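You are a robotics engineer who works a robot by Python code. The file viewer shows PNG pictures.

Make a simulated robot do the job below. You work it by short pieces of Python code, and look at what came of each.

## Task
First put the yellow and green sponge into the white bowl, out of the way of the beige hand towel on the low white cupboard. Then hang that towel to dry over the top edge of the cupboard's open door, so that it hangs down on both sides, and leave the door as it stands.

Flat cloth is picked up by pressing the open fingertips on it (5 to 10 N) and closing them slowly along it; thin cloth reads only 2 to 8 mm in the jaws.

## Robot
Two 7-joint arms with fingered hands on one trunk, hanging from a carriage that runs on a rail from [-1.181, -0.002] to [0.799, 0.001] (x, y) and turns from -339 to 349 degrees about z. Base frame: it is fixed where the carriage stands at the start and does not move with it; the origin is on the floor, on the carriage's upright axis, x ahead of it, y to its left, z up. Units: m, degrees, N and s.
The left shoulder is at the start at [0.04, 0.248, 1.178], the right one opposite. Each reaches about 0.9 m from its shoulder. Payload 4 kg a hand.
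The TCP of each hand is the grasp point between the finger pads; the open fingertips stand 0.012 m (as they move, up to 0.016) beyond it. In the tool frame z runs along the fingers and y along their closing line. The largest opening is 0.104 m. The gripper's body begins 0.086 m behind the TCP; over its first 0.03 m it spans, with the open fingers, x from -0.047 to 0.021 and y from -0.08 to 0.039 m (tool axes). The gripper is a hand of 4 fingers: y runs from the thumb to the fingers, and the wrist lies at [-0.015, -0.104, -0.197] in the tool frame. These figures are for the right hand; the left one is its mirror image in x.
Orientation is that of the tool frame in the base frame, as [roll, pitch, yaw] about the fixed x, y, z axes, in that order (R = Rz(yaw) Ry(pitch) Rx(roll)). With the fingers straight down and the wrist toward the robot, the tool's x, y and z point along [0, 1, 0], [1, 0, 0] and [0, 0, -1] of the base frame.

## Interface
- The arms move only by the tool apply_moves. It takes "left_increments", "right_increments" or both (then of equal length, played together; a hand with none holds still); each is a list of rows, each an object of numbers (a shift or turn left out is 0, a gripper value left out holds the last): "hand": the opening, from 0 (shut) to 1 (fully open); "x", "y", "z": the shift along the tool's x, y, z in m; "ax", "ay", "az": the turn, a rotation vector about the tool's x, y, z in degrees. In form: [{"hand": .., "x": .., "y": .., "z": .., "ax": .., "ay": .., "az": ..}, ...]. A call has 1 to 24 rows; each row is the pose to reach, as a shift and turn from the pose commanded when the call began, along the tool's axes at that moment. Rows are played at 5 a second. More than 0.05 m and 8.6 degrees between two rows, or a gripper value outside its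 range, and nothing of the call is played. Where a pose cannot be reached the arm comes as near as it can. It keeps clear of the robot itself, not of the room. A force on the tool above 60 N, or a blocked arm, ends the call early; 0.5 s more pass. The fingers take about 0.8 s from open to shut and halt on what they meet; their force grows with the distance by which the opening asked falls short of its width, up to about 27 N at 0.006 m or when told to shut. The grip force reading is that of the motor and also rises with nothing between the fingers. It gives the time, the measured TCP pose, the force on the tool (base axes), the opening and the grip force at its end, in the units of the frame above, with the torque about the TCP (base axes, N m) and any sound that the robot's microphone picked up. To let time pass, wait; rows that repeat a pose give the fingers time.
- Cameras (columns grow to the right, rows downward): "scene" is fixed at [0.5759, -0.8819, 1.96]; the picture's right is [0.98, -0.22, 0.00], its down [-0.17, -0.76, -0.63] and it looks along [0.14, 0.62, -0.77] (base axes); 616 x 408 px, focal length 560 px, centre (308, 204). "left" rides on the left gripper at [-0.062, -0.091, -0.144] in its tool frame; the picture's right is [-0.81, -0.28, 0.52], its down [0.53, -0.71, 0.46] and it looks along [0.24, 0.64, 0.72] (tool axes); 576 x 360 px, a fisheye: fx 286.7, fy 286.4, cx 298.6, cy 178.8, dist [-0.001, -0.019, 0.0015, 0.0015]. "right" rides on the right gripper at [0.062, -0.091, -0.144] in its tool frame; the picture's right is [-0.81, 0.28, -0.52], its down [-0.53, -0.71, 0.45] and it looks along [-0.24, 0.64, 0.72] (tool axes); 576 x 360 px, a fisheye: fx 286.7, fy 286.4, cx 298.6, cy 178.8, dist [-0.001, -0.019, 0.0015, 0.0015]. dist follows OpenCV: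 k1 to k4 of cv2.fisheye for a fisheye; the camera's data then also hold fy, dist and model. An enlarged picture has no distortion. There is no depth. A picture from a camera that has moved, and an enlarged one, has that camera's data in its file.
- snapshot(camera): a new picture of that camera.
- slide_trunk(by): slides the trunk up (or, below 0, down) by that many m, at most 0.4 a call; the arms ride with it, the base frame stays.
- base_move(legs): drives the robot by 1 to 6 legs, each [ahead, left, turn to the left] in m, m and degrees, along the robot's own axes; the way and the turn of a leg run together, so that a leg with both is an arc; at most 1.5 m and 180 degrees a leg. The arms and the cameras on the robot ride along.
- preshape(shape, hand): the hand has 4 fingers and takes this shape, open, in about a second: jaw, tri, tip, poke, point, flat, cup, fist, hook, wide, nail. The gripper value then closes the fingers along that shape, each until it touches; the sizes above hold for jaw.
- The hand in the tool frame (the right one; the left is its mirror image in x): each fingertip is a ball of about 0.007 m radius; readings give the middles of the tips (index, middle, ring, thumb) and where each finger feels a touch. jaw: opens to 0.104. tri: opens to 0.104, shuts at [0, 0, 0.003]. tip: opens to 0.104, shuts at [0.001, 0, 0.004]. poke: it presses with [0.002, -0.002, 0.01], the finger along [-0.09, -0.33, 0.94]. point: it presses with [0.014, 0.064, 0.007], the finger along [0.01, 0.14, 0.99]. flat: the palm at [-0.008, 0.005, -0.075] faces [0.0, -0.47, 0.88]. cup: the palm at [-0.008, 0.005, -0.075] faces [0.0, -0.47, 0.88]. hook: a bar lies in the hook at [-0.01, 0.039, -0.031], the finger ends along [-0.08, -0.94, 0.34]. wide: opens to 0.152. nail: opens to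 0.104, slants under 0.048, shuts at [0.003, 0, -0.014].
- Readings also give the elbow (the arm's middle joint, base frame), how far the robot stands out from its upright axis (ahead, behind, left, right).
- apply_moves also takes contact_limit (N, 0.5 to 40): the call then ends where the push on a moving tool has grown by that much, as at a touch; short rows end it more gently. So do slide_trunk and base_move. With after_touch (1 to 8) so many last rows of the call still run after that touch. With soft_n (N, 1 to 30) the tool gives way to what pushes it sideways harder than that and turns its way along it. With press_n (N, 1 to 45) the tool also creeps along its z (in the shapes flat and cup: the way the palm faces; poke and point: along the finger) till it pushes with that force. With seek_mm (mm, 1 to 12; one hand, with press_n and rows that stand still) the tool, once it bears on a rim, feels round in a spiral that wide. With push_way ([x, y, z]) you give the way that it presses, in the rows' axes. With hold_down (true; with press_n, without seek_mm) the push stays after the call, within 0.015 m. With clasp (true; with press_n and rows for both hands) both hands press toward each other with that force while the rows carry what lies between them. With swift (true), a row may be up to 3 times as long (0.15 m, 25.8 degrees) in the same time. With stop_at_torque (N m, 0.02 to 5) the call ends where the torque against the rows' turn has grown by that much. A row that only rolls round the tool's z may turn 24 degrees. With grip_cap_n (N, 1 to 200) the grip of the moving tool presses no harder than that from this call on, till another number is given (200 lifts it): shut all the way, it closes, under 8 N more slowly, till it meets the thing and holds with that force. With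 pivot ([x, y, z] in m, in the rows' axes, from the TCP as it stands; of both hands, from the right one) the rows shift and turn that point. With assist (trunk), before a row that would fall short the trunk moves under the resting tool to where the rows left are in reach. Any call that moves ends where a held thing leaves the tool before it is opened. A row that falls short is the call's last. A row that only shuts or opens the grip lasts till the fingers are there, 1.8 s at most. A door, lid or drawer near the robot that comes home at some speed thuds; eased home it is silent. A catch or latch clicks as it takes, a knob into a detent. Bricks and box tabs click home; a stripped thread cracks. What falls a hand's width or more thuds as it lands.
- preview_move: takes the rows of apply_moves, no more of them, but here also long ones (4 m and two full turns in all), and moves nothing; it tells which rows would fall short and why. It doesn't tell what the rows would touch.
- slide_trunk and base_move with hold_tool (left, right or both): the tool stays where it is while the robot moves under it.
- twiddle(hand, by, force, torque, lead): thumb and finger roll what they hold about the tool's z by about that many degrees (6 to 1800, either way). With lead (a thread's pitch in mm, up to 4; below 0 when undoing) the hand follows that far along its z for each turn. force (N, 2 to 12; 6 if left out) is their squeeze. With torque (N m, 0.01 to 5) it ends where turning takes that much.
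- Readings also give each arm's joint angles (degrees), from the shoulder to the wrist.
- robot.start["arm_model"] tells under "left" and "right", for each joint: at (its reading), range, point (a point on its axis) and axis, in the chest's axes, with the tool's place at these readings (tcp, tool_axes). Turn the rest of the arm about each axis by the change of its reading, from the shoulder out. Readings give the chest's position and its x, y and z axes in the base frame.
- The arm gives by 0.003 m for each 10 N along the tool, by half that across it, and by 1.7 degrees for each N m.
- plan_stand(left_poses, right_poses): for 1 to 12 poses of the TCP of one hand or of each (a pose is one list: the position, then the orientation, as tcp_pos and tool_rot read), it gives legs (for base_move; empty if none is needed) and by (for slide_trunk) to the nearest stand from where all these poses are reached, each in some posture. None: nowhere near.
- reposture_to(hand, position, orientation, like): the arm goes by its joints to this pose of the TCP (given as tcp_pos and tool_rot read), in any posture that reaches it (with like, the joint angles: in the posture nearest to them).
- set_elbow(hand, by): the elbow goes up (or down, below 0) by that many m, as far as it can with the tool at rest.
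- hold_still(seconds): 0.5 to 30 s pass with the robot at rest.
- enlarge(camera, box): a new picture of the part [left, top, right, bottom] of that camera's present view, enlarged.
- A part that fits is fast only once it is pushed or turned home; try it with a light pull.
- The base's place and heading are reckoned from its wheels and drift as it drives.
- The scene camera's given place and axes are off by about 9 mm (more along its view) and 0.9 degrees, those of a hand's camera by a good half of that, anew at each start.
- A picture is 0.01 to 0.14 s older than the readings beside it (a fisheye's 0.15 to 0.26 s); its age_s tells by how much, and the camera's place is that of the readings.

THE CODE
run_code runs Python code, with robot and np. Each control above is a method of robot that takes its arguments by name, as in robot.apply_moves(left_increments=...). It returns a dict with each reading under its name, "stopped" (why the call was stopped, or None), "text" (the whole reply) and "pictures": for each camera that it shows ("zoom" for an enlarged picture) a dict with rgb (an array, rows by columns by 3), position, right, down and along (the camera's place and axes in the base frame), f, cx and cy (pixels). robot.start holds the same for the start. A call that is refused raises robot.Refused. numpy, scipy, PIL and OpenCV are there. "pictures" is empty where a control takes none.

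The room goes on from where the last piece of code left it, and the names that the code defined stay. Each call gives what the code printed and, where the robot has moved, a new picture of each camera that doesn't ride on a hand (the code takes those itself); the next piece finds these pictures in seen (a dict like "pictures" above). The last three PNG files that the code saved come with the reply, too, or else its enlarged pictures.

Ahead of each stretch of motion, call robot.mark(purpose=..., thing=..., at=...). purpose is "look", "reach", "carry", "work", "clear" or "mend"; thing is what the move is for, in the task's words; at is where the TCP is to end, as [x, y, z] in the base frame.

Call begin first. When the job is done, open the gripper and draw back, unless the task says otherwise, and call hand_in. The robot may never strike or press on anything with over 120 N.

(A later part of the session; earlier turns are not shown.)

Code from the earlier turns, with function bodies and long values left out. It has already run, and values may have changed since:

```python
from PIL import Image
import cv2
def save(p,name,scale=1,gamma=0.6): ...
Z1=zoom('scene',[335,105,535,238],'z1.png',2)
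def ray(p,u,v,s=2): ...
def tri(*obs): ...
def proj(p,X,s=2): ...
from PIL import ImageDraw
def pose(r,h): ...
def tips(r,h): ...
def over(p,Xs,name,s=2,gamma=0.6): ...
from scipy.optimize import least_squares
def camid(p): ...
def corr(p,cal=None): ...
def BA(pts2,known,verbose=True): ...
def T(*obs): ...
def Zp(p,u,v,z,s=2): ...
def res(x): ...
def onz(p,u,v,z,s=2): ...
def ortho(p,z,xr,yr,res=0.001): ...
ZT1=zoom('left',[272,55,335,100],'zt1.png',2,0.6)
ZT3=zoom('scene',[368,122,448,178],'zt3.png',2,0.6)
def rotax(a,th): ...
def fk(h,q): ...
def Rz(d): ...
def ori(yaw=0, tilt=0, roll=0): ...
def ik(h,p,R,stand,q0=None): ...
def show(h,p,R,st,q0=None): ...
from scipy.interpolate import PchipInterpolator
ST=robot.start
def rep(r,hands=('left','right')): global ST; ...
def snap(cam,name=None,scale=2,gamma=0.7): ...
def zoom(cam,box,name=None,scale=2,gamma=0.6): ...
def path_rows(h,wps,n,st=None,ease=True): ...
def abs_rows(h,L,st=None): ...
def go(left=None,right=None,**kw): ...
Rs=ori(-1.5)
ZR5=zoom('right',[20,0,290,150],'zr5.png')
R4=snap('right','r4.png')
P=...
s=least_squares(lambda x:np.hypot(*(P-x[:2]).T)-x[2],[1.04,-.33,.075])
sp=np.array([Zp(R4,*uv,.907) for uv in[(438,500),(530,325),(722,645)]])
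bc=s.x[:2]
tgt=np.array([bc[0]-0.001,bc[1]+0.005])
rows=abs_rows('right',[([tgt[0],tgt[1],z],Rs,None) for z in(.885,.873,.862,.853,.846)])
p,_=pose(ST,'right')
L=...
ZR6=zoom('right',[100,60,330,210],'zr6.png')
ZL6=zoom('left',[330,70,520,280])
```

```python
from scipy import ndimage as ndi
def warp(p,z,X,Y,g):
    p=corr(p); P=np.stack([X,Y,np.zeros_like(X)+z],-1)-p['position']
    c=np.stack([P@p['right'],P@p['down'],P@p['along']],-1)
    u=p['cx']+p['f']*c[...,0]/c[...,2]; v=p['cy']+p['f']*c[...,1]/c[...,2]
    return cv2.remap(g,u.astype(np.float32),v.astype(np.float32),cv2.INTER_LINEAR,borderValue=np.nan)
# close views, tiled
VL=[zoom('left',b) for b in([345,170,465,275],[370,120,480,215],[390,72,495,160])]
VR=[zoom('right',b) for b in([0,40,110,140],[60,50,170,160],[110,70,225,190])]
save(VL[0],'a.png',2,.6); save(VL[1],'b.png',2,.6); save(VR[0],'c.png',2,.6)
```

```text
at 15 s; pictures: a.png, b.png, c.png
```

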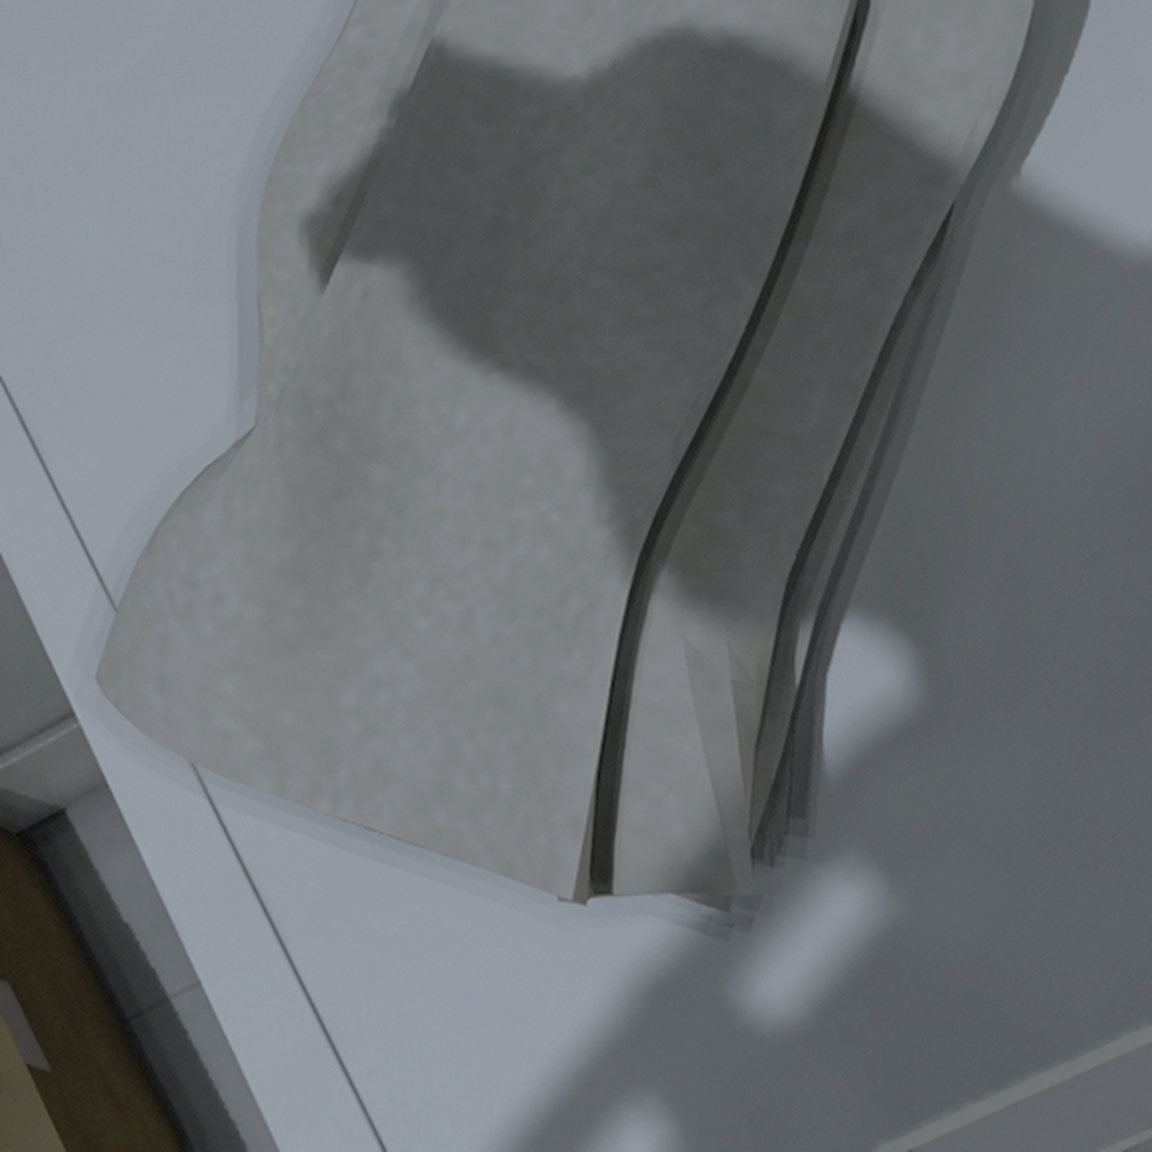

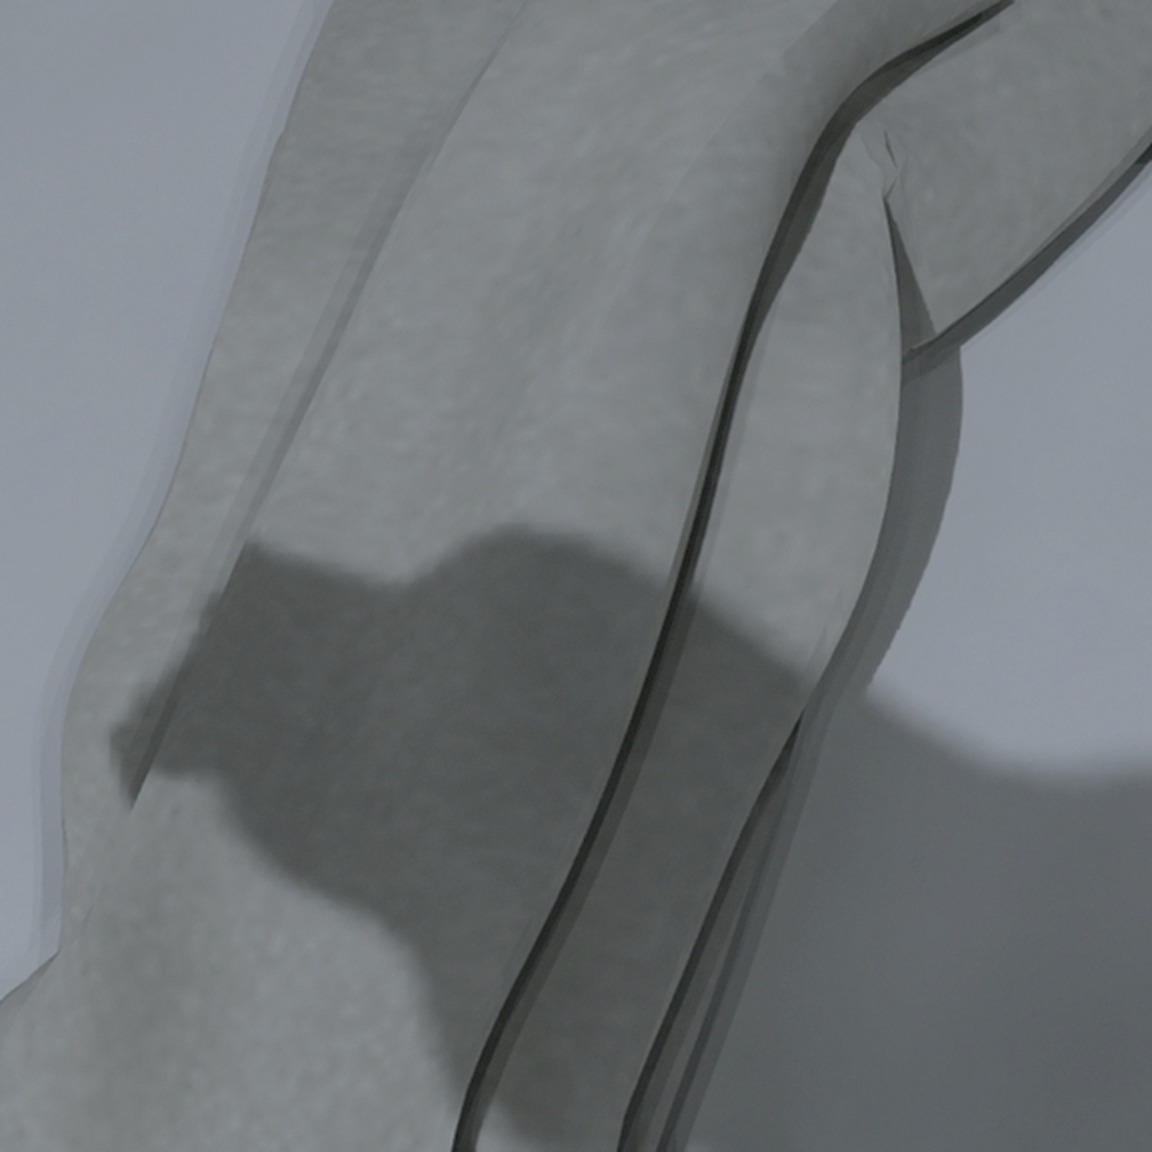

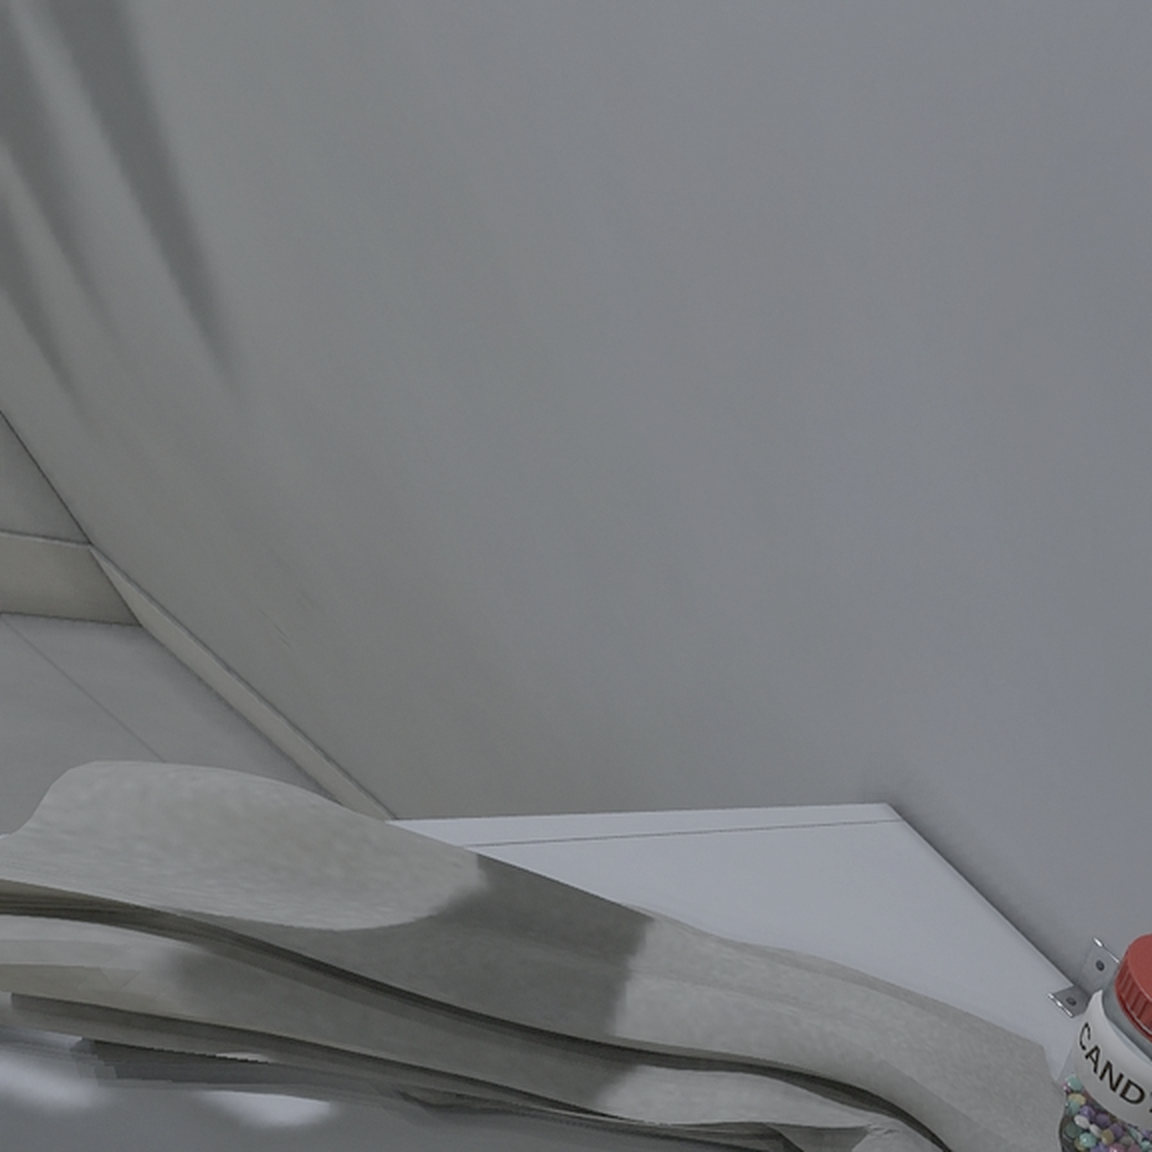

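```python
res_=0.0006
xs=np.arange(1.30,0.93,-res_); ys=np.arange(0.25,-0.14,-res_); X,Y=np.meshgrid(xs,ys,indexing='ij')
def prep(p):
    g=np.log(p['rgb'].astype(np.float32).mean(2)+5); return g
groups=[VL,VR[1:]+[ZR6],[Z1,ZT3]]
G=[[(p,prep(p)) for p in g] for g in groups]
def mosaic(g,z):
    out=None
    for p,im in g[::-1]:
        w=warp(p,z,X,Y,im); out=w if out is None else np.where(np.isnan(out),w,out)
    return out
zs=np.arange(.798,.875,.0015); C=[]
def band(a):
    m=np.isnan(a); a=np.where(m,np.nanmean(a),a).astype(np.float32); b=cv2.GaussianBlur(a,(0,0),1.5)-cv2.GaussianBlur(a,(0,0),6); return np.clip(b,-.02,.02)*(~m)
def ncc(a,b,s=12):
    f=lambda x:cv2.GaussianBlur(x.astype(np.float32),(0,0),s); return f(a*b)/np.sqrt(f(a*a)*f(b*b)+1e-12)
for z in zs:
    W=[band(mosaic(g,z)) for g in G]; C.append([ncc(W[0],W[1]),ncc(W[0],W[2]),ncc(W[1],W[2])])
C=np.array(C); Cm=C.mean(1); H=zs[Cm.argmax(0)]; Q=Cm.max(0)
col=cv2.applyColorMap(((H-.798)/.077*255).astype(np.uint8),cv2.COLORMAP_JET)[...,::-1].copy(); col[Q<.25]=0
base=mosaic(G[0],.845); base=np.nan_to_num(np.exp(base),nan=0); base=(255*(base/255)**.5).astype(np.uint8)
im=Image.fromarray(np.hstack([col,np.dstack([base]*3)])).resize((2*len(ys)*3//2,len(xs)*3//2)); d=ImageDraw.Draw(im); k=1.5/res_
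for off in(0,len(ys)*1.5):
  for x in np.arange(.95,1.3,.05): d.line([off,(1.3-x)*k,off+len(ys)*1.5,(1.3-x)*k],fill=(120,120,120)); d.text((off+2,(1.3-x)*k),'%.2f'%x,fill=(255,255,255))
  for y in np.arange(-.1,.25,.05): d.line([off+(.25-y)*k,0,off+(.25-y)*k,im.height],fill=(120,120,120)); d.text((off+(.25-y)*k+2,2),'%.2f'%y,fill=(255,255,255))
for x in np.arange(.96,1.28,.015):
  for y in np.arange(-.12,.24,.015):
    i=int((1.3-x)/res_);j=int((.25-y)/res_)
    if Q[i,j]>.3 and H[i,j]>.805: d.text(((.25-y)*k-6+len(ys)*1.5,(1.3-x)*k-5),'%d'%round((H[i,j]-.8)*1000),fill=(255,255,0))
im.save('h.png')
```

```text
at 15 s; pictures: h.png
```

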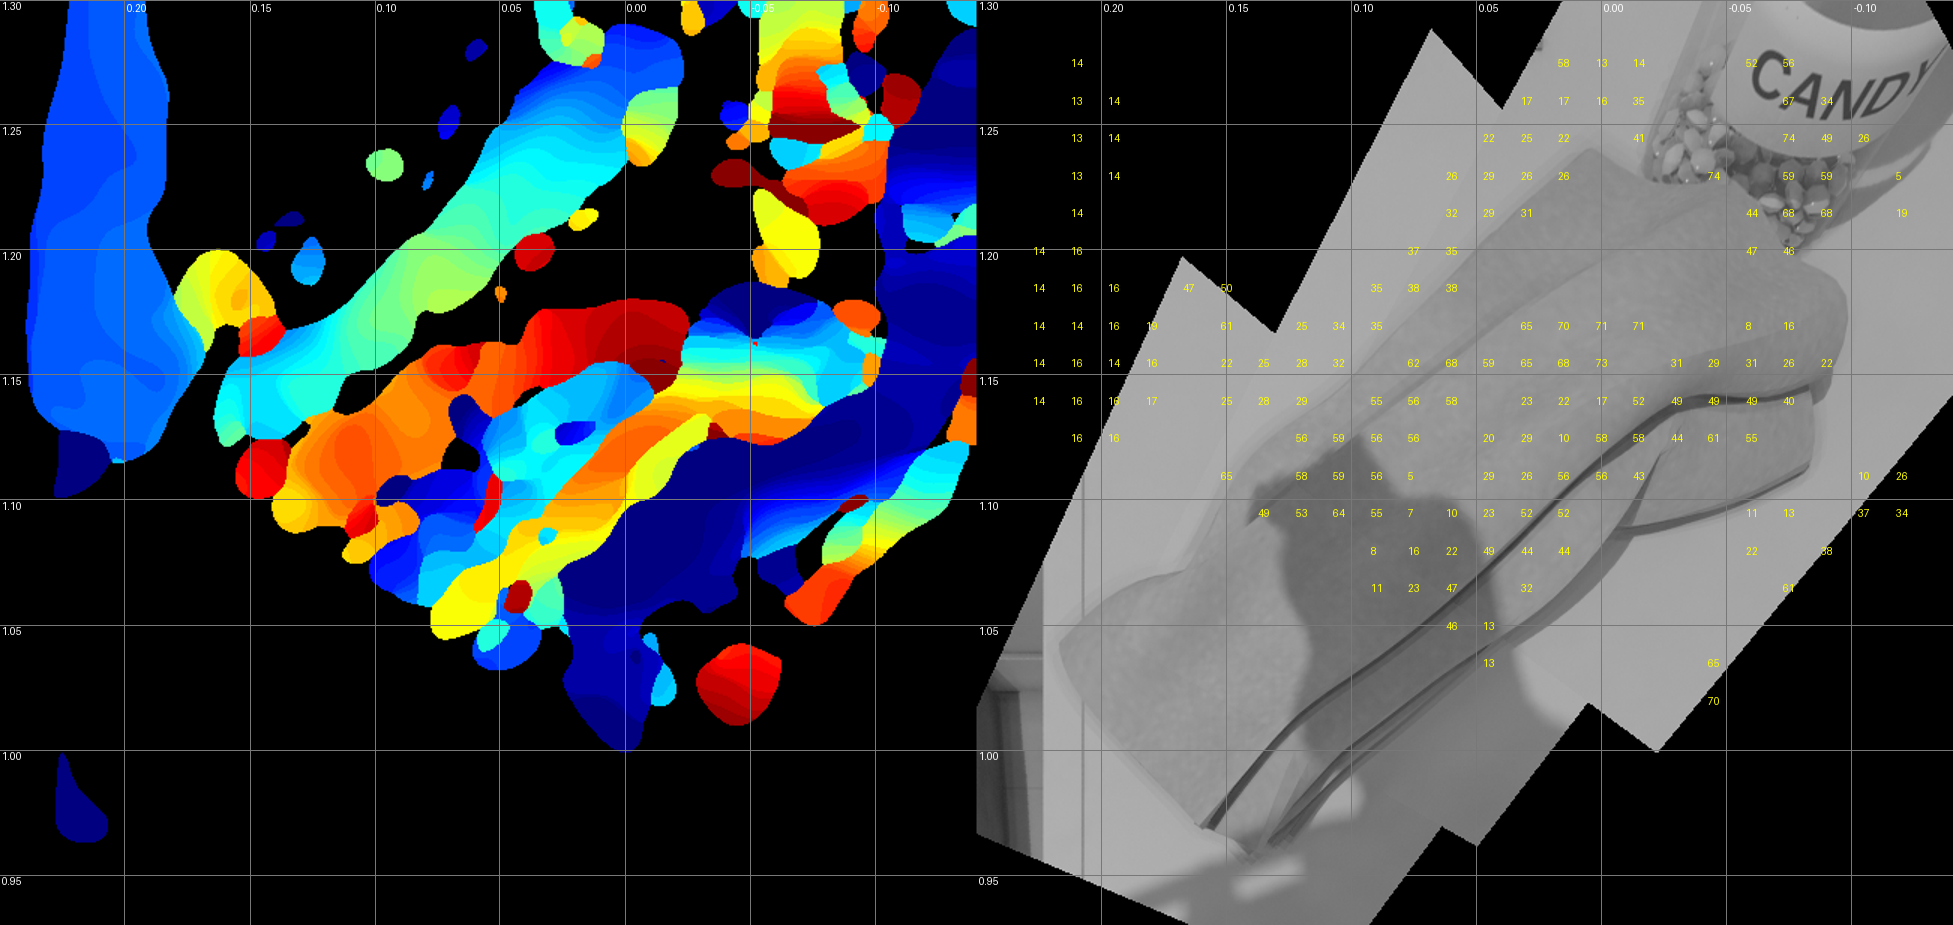

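```python
A,B_,Cc=VL[0],VL[1],VR[0]
for nm,o in {'far edge shadow':[(A,432,42),(Cc,652,916),(ZR5,478,623)],'shadow2':[(A,400,263),(Cc,487,868),(ZR5,180,550)],'ridge shadow':[(A,840,76),(Cc,612,1030),(ZR5,500,790)],
 'notch':[(A,585,80),(Cc,628,970),(ZR5,492,700)],'2nd pleat shadow':[(A,865,103),(Cc,640,1066),(ZR5,550,846)],'tip':[(A,573,897),(ZT3,146,298),(ZT1,555,682)],'corner':[(A,96,677),(ZT1,213,763)],
 'fold pt':[(B_,887,198),(ZR6,292,579),(ZR5,878,912)],'fold2':[(B_,935,338),(ZR6,226,660),(ZR5,838,975)],'lowcorner':[(ZL6,368,232),(ZR6,628,420)],'endridge':[(ZR6,607,730),(Z1,868,622),(ZR5,1060,993)]}.items(): print(nm,*T(*o))
def curve(pa,ca,pb,cb,zr=(.80,.89)):
    cb=np.array(cb,float); t=np.linspace(0,len(cb)-1,800); cbd=PchipInterpolator(np.arange(len(cb)),cb)(t); pbc=corr(pb)
    for u,v in ca:
        zs=np.arange(*zr,.0005); Ps=[Zp(pa,u,v,z) for z in zs]; d=[np.min(np.linalg.norm(cbd-proj(pbc,P),axis=1)) for P in Ps]; i=int(np.argmin(d)); print('   ',(u,v),Ps[i].round(4),round(d[i],1))
ridgeZ1=[(252,235),(320,252),(380,280),(440,322),(500,357),(570,385),(640,405),(700,427),(750,462),(790,520),(825,580),(865,622)]
print('ridge'); curve(A,[(596,770),(615,660),(640,555),(690,445),(745,330),(800,185),(850,20)],Z1,ridgeZ1)
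curve(B_,[(700,470),(745,320),(800,175),(860,85),(940,35)],Z1,ridgeZ1)
farZ1=[(440,168),(520,215),(600,262),(700,312),(800,362),(880,420),(950,490)]
print('far edge'); curve(B_,[(135,800),(250,540),(330,375),(420,180),(500,45)],Cc,[(300,790),(400,825),(500,862),(650,916),(750,950),(850,985),(950,1035)])
save(ZL6,'a.png',2,.5); 
im=Image.fromarray(((Z1['rgb'].astype(float)-40)*4).clip(0,255).astype(np.uint8)).resize((1232,816),Image.LANCZOS); im.save('b.png')
```

```text
far edge shadow [1.1177 0.0988 0.8579] [0.0001, 0.0014, 0.0013]
shadow2 [1.0807 0.128  0.8586] [0.0015, 0.0041, 0.0029]
ridge shadow [1.0684 0.0476 0.8575] [0.0007, 0.0018, 0.0013]
notch [1.0964 0.0795 0.8524] [0.0007, 0.0023, 0.0028]
2nd pleat shadow [1.0712 0.0433 0.8409] [0.0019, 0.0011, 0.0012]
tip [0.9673 0.1598 0.8561] [0.0004, 0.0002, 0.0005]
corner [1.0495 0.219  0.8304] [0.0009, 0.0009]
fold pt [ 1.1206 -0.025   0.8443] [0.0021, 0.0009, 0.0026]
fold2 [ 1.1056 -0.0221  0.8183] [0.0014, 0.0007, 0.002]
lowcorner [ 1.2727 -0.0037  0.8124] [0.0004, 0.0004]
endridge [ 1.1587 -0.0966  0.8319] [0.0004, 0.0008, 0.001]
ridge
    (596, 770) [0.9826 0.1465 0.857 ] 0.3
    (615, 660) [0.9965 0.1345 0.8575] 0.2
    (640, 555) [1.0106 0.1216 0.8555] 0.4
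    (690, 445) [1.0245 0.1043 0.852 ] 0.3
    (745, 330) [1.0395 0.0851 0.848 ] 0.4
    (800, 185) [1.0585 0.0623 0.847 ] 0.3
    (850, 20) [1.0794 0.0383 0.8515] 0.2
    (700, 470) [1.0861 0.0321 0.8525] 0.4
    (745, 320) [1.1026 0.0121 0.8595] 0.2
    (800, 175) [ 1.1196 -0.0099  0.863 ] 0.4
    (860, 85) [ 1.1334 -0.03    0.8565] 0.4
    (940, 35) [ 1.1417 -0.0502  0.8445] 0.2
far edge
    (135, 800) [1.081  0.1406 0.8625] 0.3
    (250, 540) [1.1169 0.0981 0.8595] 0.3
    (330, 375) [1.137  0.0694 0.862 ] 0.2
    (420, 180) [1.1646 0.0344 0.8615] 0.2
    (500, 45) [1.1909 0.0034 0.8505] 0.4
at 15 s; pictures: a.png, b.png
```

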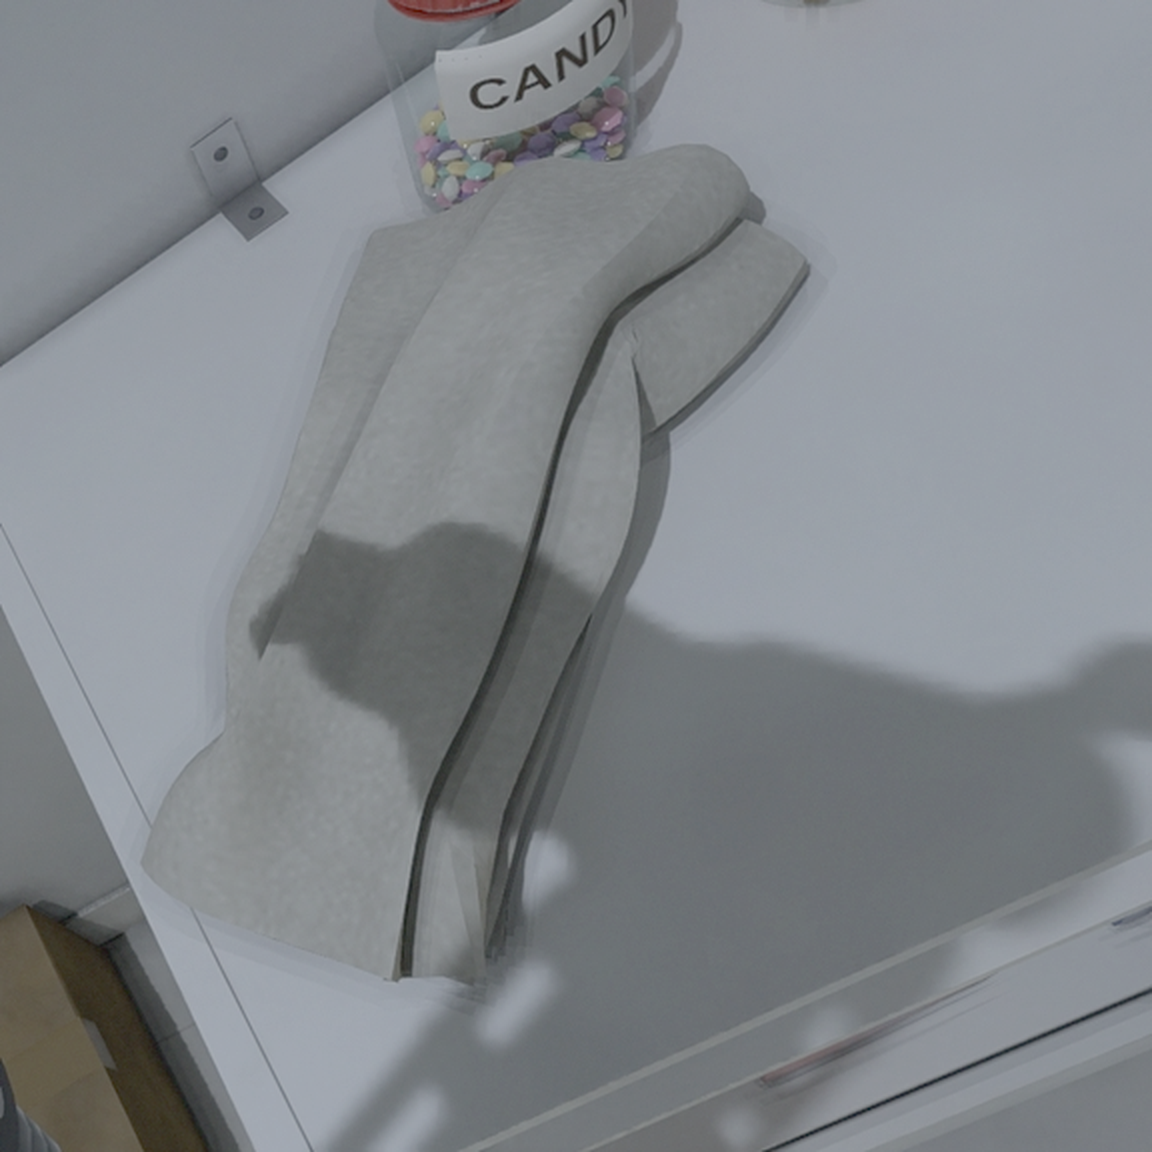

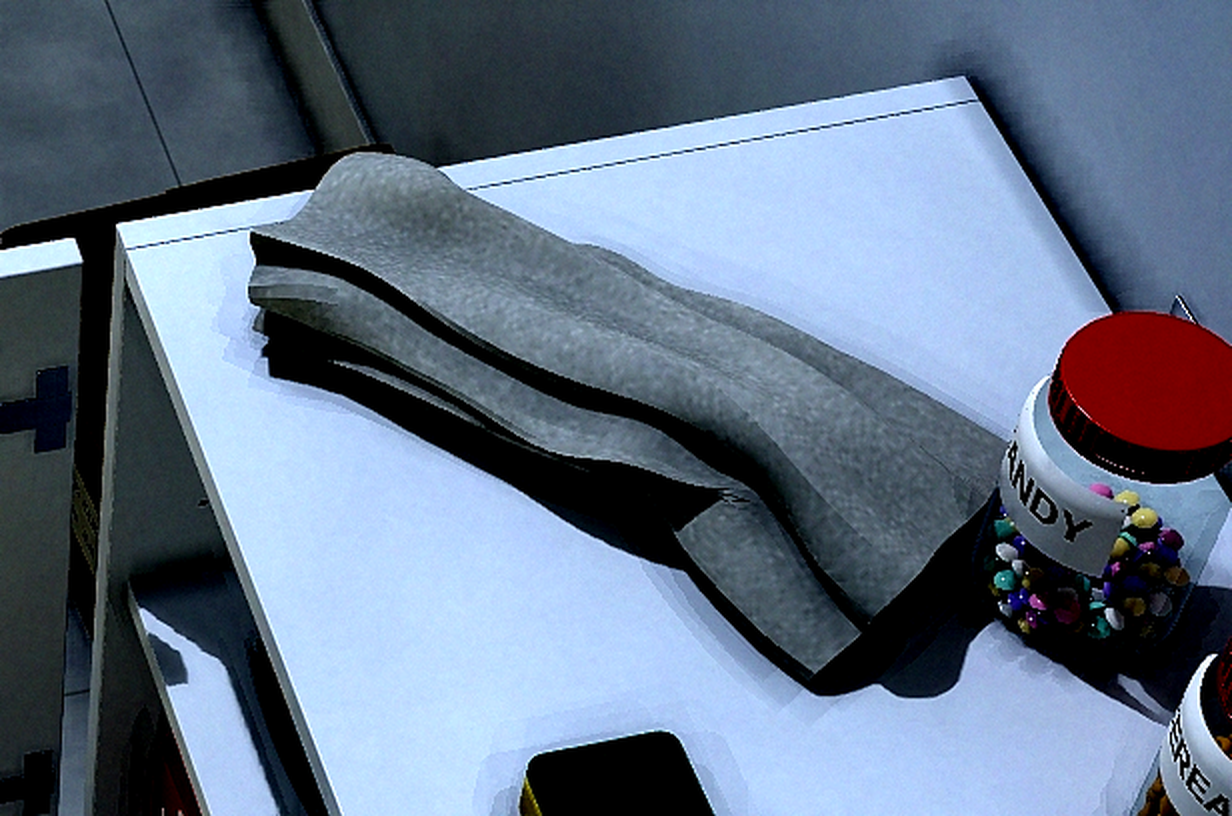

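```python
import time
t0=time.time()
qL=ST['left_joint angles']; qR=ST['right_joint angles']
print('pick')
for cz in(1.178,1.25):
  for tilt in(10,20,30):
    print(cz,tilt); st=(0.481,0,cz)
    show('left',[1.025,.135,.845],ori(38,tilt),st,qL); show('right',[1.152,-.025,.845],ori(38,tilt),st,qR)
print('drape')
out=[]
for bx in(.15,.25,.35):
 for hd in(30,45,60):
  for cz in(1.35,1.48):
   for yaw,tilt in((75,0),(90,0),(75,20),(90,20)):
    ms=[];st=(bx,hd,cz)
    for y,z in((.16,.98),(.31,.83)):
        for h,x in(('left',.575),('right',.785)):
            q,e,m,el,wr=ik(h,[x,y,z],ori(yaw,tilt),st); ms.append(round(m if e<1 else -e))
    out.append((min(ms),st,yaw,tilt,ms))
   if time.time()-t0>100: break
out.sort(key=lambda a:-a[0])
for o in out[:25]: print(o)
print(time.time()-t0)
```

```text
pick
1.178 10
  left [1.025 0.135 0.845] [  34.   21.  -52.  106.   -8. -107.   80.] err 0.0 marg 8 elbow [0.71 0.34 0.93]
  right [ 1.152 -0.025  0.845] [ 48.  18. -49.  76.  44. -53.   2.] err 0.0 marg 41 elbow [ 0.77 -0.33  0.98]
1.178 20
  left [1.025 0.135 0.845] [  31.   20.  -55.  106.  -22. -106.   80.] err 0.0 marg 9 elbow [0.7  0.33 0.92]
  right [ 1.152 -0.025  0.845] [ 45.  23. -52.  81.  43. -40.   5.] err 0.0 marg 46 elbow [ 0.75 -0.35  0.97]
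1.178 30
  left [1.025 0.135 0.845] [  27.   18.  -56.  105.  -37. -103.   80.] err 0.0 marg 12 elbow [0.68 0.32 0.9 ]
  right [ 1.152 -0.025  0.845] [ 40.  25. -50.  84.  40. -28.   5.] err 0.0 marg 48 elbow [ 0.73 -0.36  0.96]
1.25 10
  left [1.025 0.135 0.845] [ 29.  20. -53.  99. -12. -98.  84.] err 0.0 marg 17 elbow [0.69 0.34 0.98]
  right [ 1.152 -0.025  0.845] [ 44.  16. -50.  69.  43. -44.  -2.] err 0.0 marg 39 elbow [ 0.76 -0.31  1.04]
1.25 20
  left [1.025 0.135 0.845] [ 27.  19. -57.  98. -24. -98.  87.] err 0.0 marg 17 elbow [0.68 0.33 0.98]
  right [ 1.152 -0.025  0.845] [ 39.  19. -50.  73.  43. -33.  -3.] err 0.0 marg 42 elbow [ 0.74 -0.33  1.02]
1.25 30
  left [1.025 0.135 0.845] [ 27.  19. -63.  96. -34. -99.  91.] err 0.0 marg 16 elbow [0.68 0.33 0.98]
  right [ 1.152 -0.025  0.845] [ 37.  22. -52.  74.  44. -19.  -3.] err 0.0 marg 45 elbow [ 0.72 -0.35  1.01]
drape
(19, (0.35, 60, 1.48), 75, 20, [19, 26, 23, 44])
(13, (0.35, 60, 1.48), 75, 0, [13, 22, 28, 53])
(12, (0.25, 45, 1.48), 75, 0, [12, 44, 22, 34])
(12, (0.35, 45, 1.35), 75, 20, [13, 12, 19, 51])
(11, (0.25, 45, 1.48), 75, 20, [11, 45, 15, 33])
(9, (0.35, 30, 1.35), 75, 20, [10, 22, 9, 41])
(9, (0.35, 60, 1.48), 90, 0, [9, 25, 23, 53])
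(8, (0.35, 30, 1.48), 75, 20, [8, 41, 25, 28])
(7, (0.35, 30, 1.35), 75, 0, [7, 26, 15, 36])
(7, (0.35, 45, 1.48), 75, 0, [7, 31, 37, 36])
(7, (0.35, 60, 1.35), 90, 20, [7, 10, 16, 45])
(6, (0.15, 45, 1.35), 75, 0, [6, 47, 16, 43])
(6, (0.25, 30, 1.35), 75, 20, [6, 37, 14, 34])
(6, (0.25, 60, 1.48), 75, 0, [8, 35, 6, 53])
(6, (0.35, 30, 1.48), 90, 20, [6, 47, 18, 25])
(6, (0.35, 45, 1.35), 75, 0, [6, 14, 19, 47])
(6, (0.35, 45, 1.35), 90, 20, [6, 17, 7, 57])
(5, (0.25, 45, 1.35), 75, 20, [5, 26, 19, 52])
(5, (0.25, 45, 1.48), 90, 0, [5, 49, 16, 26])
(5, (0.35, 45, 1.48), 75, 20, [5, 32, 28, 40])
(5, (0.35, 45, 1.48), 90, 20, [5, 37, 21, 36])
(5, (0.35, 60, 1.35), 75, 0, [5, 5, 24, 42])
(5, (0.35, 60, 1.35), 90, 0, [5, 8, 15, 45])
(5, (0.35, 60, 1.48), 90, 20, [5, 28, 14, 60])
(4, (0.25, 60, 1.35), 75, 20, [4, 18, 16, 53])
33.503440618515015
at 15 s; pictures: none, as the robot has not moved
```

```python
out=[]
for bx in(.38,.48):
 for hd in(50,65,80):
  for cz in(1.48,1.56):
   for yaw,tilt in((80,20),(90,20),(80,5)):
    ms=[];st=(bx,hd,cz);qq={'left':[30,20,-55,100,-22,-100,85],'right':[40,23,-52,81,43,-40,5]}
    for y,z in((.15,1.2),(.17,.98),(.31,.83)):
        for h,x in(('left',.575),('right',.785)):
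            q,e,m,el,wr=ik(h,[x,y,z],ori(yaw,tilt),st,qq[h]); ms.append(round(m if e<1 else -e))
    out.append((min(ms[2:]),st,yaw,tilt,ms))
out.sort(key=lambda a:-a[0])
for o in out[:25]: print(o)
print('jar',T((ZR6,903,305),(Z1,1158,380)))
```

```text
(28, (0.48, 65, 1.56), 80, 5, [13, -58, 28, 29, 33, 47])
(27, (0.48, 65, 1.56), 80, 20, [15, -37, 28, 34, 27, 42])
(25, (0.48, 80, 1.56), 80, 5, [8, -71, 36, 25, 25, 58])
(22, (0.38, 50, 1.56), 80, 5, [9, 5, 22, 41, 26, 36])
(22, (0.38, 65, 1.48), 80, 20, [10, -47, 22, 23, 22, 46])
(22, (0.48, 65, 1.56), 90, 20, [13, -30, 22, 26, 22, 38])
(20, (0.48, 50, 1.56), 80, 5, [10, -19, 20, 34, 41, 30])
(20, (0.48, 80, 1.56), 80, 20, [16, -39, 35, 33, 20, 38])
(18, (0.38, 65, 1.48), 80, 5, [5, -46, 18, 19, 25, 62])
(18, (0.48, 65, 1.48), 80, 20, [11, -93, 19, 18, 38, 55])
(17, (0.38, 50, 1.56), 80, 20, [11, 5, 19, 44, 17, 32])
(17, (0.48, 50, 1.56), 80, 20, [13, -16, 17, 38, 34, 25])
(17, (0.48, 80, 1.48), 90, 20, [17, -83, 20, 17, 27, 55])
(16, (0.38, 65, 1.48), 90, 20, [5, -29, 16, 18, 16, 59])
(16, (0.48, 80, 1.48), 80, 20, [12, -92, 23, 16, 32, 54])
(15, (0.38, 80, 1.48), 80, 5, [5, -64, 21, 15, 16, 54])
(14, (0.38, 65, 1.56), 80, 5, [11, -13, 22, 34, 14, 47])
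(14, (0.48, 65, 1.48), 90, 20, [15, -80, 14, 19, 33, 46])
(13, (0.38, 50, 1.48), 80, 20, [10, -18, 13, 29, 30, 43])
(13, (0.38, 50, 1.48), 80, 5, [5, -8, 13, 26, 35, 48])
(13, (0.38, 80, 1.48), 80, 20, [11, -53, 20, 21, 13, 45])
(13, (0.48, 50, 1.48), 80, 20, [10, -69, 13, 22, 32, 36])
(13, (0.48, 65, 1.48), 80, 5, [6, -98, 16, 13, 41, 57])
(13, (0.48, 80, 1.56), 90, 20, [18, -34, 29, 33, 13, 30])
(12, (0.48, 50, 1.56), 90, 20, [11, -7, 12, 39, 29, 35])
jar (array([ 1.271 , -0.0728,  0.9273]), [0.0012, 0.0012])
at 15 s; pictures: none, as the robot has not moved
```

```python
YAW=38; fw=Rz(YAW)@np.array([1,0,0.]); lf=Rz(YAW)@np.array([0,1,0.]); up=np.array([0,0,1.])
Rt=ori(YAW,12)
gL=np.array([1.009,.123,0])+.024*fw+.842*up
gR=np.array([1.138,-.040,0])+.024*fw+.839*up
print(gL,gR)
rl=path_rows('left',[([1.012,.16,.98],ori(24,12),.75),(gL+.052*up,Rt,.63)],11)
rr=path_rows('right',[([1.122,-.10,.962],ori(28,7),.6),([1.15,-.035,.935],Rt,.63),(gR+.055*up,Rt,.63)],11)
print(robot.preview_move(left_increments=rl,right_increments=rr)['text'])
```

```text
[1.02791226 0.13777588 0.842     ] [ 1.15691226 -0.02522412  0.839     ]
every row is in reach
left fingertips at the last pose, as now bent (base frame): [[1.077, 0.168, 0.904], [1.067, 0.182, 0.903], [1.057, 0.196, 0.907], [0.983, 0.102, 0.88]]
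right fingertips at the last pose, as now bent (base frame): [[1.182, 0.003, 0.898], [1.193, -0.011, 0.898], [1.202, -0.025, 0.902], [1.13, -0.046, 0.884]]
at 15 s; pictures: scene
```

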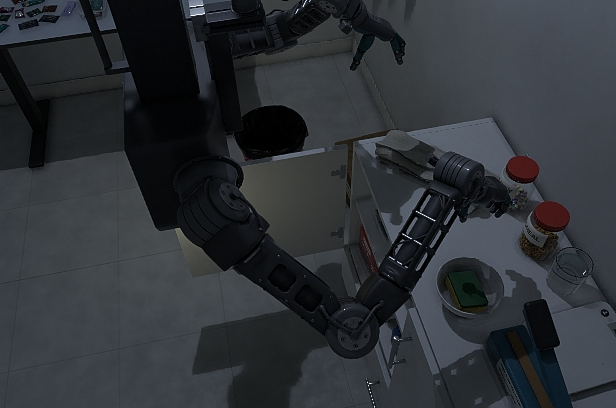

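```python
robot.mark(purpose='reach',thing='beige hand towel',at=list(map(float,gR.round(3))))
r=go(left=rl,right=rr)
L7=snap('left','l7.png'); R7=snap('right','r7.png'); Z7=zoom('scene',[335,85,555,231],'z7.png')
```

```text
t 18.2 stopped None base [0.4805, 0.0022, 0.3] chest [0.4843, 0.0005, 1.1775]
  left [1.0267, 0.1397, 0.8963] [168.2, 0.0, 127.6] F [-0.5, -0.5, 0.6] gap 0.0646 grip 0.0 q [50.4, 28.1, -64.5, 109.9, 7.4, -112.4, 90.1] el [0.7611, 0.3786, 0.9961]
  right [1.1549, -0.0228, 0.8929] [167.9, 0.2, 128.2] F [-0.3, 0.6, -0.5] gap 0.064 grip 0.0 q [47.2, 16.5, -42.1, 80.9, 41.4, -58.8, 0.3] el [0.772, -0.3194, 0.9787]
at 18 s; pictures: scene, l7.png, r7.png, z7.png
```

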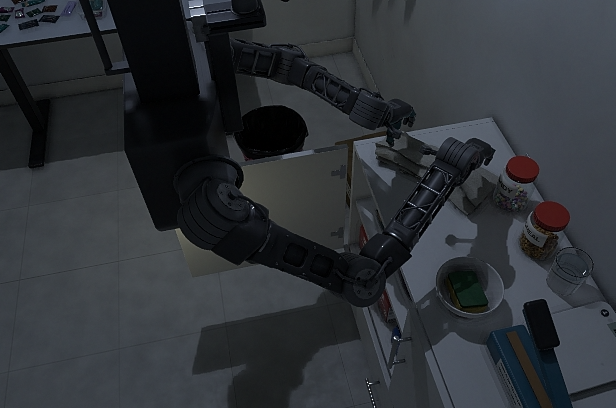

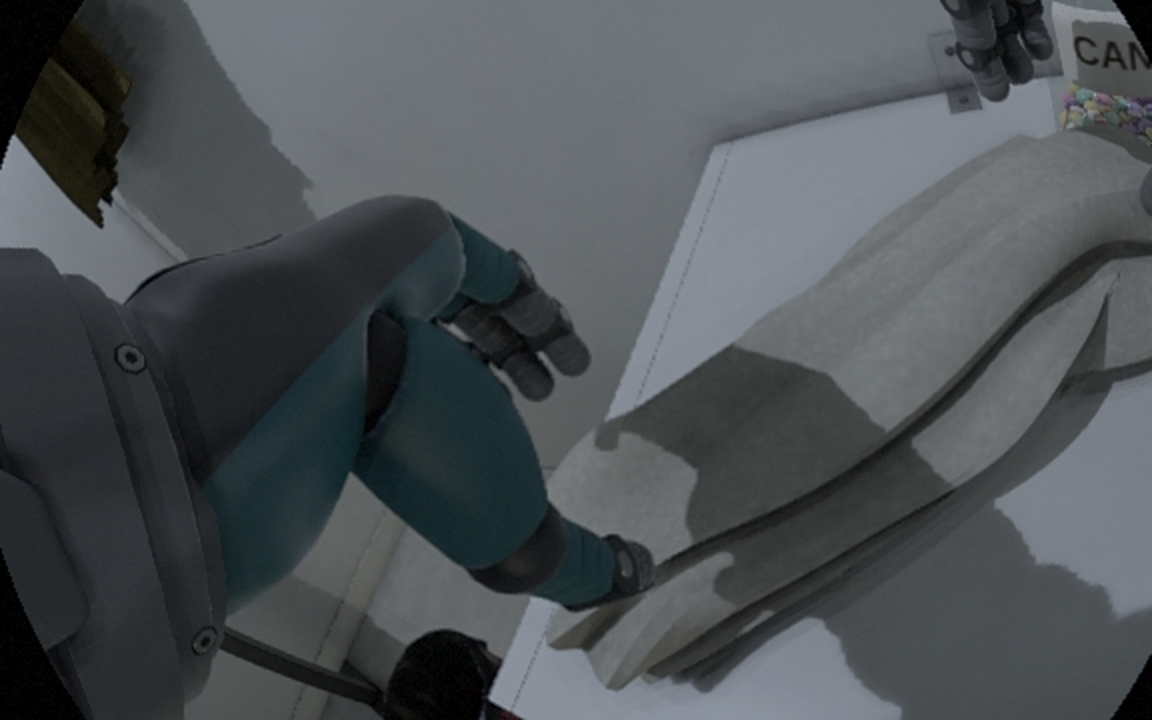

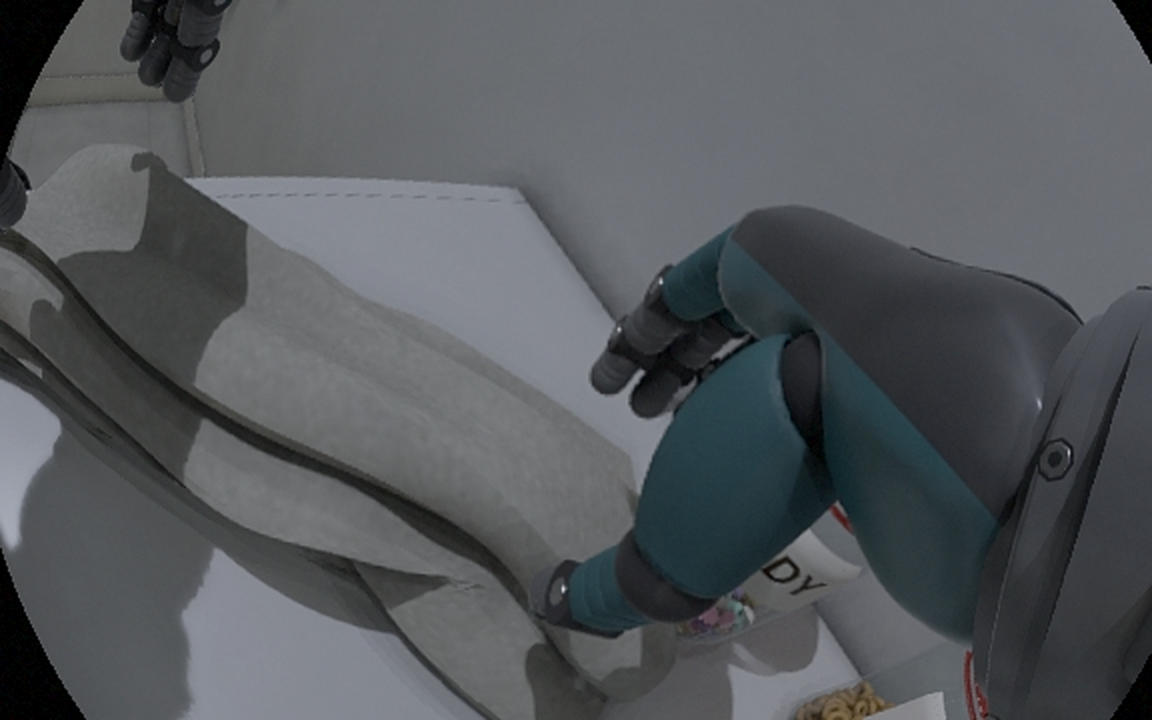

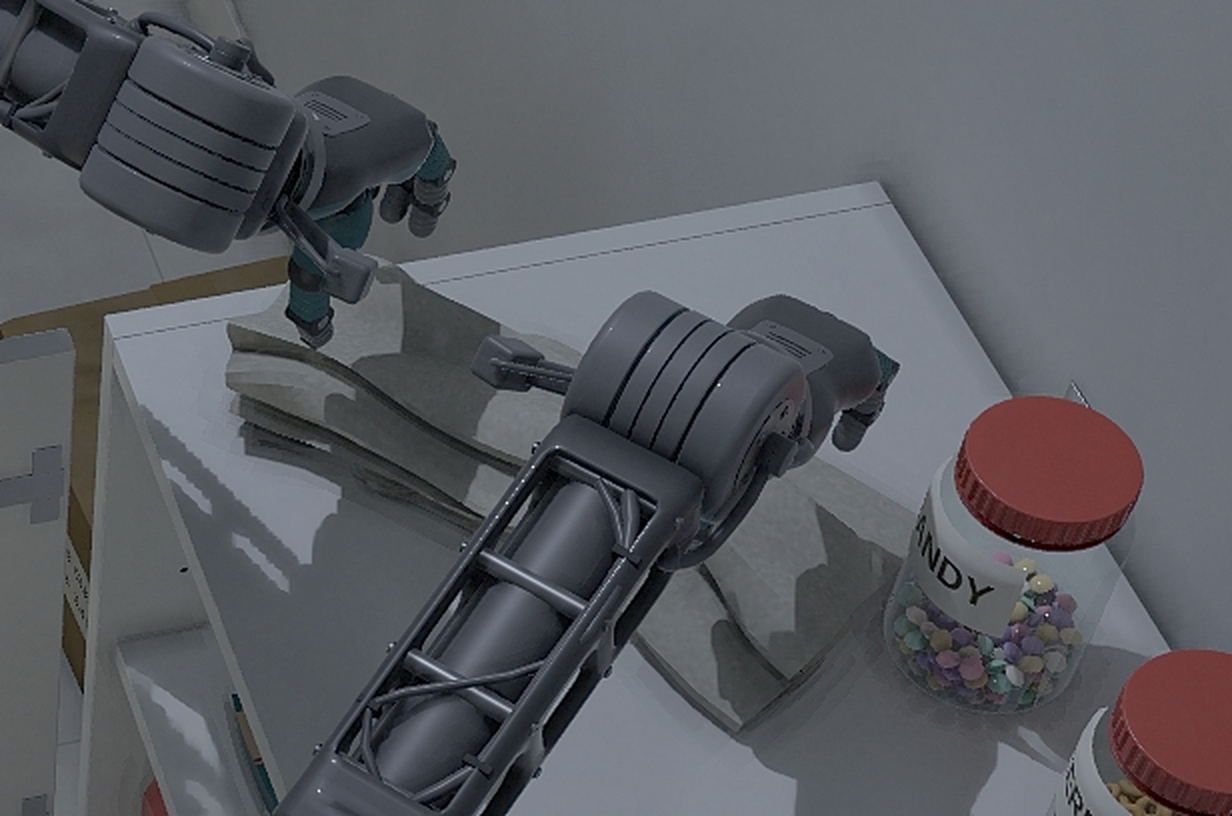

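```python
def over(p,Xs,name,s=2,gamma=0.6):
    save(p,name,s,gamma); im=Image.open(name); d=ImageDraw.Draw(im)
    for i,X in enumerate(Xs):
        u,v=proj(corr(p),X,s); d.ellipse([u-3,v-3,u+3,v+3],outline=(255,0,0)); d.text((u+5,v),str(i),fill=(255,255,0))
    im.save(name)
tL=tips(ST,'left');tR=tips(ST,'right'); print(np.round(tL,4),np.round(tR,4))
def at(p,z): return np.array([p[0],p[1],z])
pl=[at(tL[3],.84),at(tL[0],.857),at(tL[1],.857),at(tL[2],.857),tL[3],[1.009,.123,.8555],[.9965,.1345,.8575]]
pr=[at(tR[3],.835),at(tR[0],.857),at(tR[1],.857),at(tR[2],.857),tR[3],[1.1334,-.03,.8565],[1.1417,-.0502,.8445]]
over(zoom('left',[250,190,430,360]),pl,'a.png'); over(zoom('right',[160,200,360,360]),pr,'b.png'); over(ZL6,pl[:4]+pr[:4],'c.png')
```

```text
[[1.0628 0.1595 0.901 ]
 [1.0516 0.1729 0.9012]
 [1.0416 0.1854 0.905 ]
 [0.9962 0.1163 0.8857]] [[ 1.1813  0.0056  0.8969]
 [ 1.1929 -0.0072  0.8975]
 [ 1.2026 -0.021   0.9015]
 [ 1.1244 -0.047   0.8825]]
at 18 s; pictures: a.png, b.png, c.png
```

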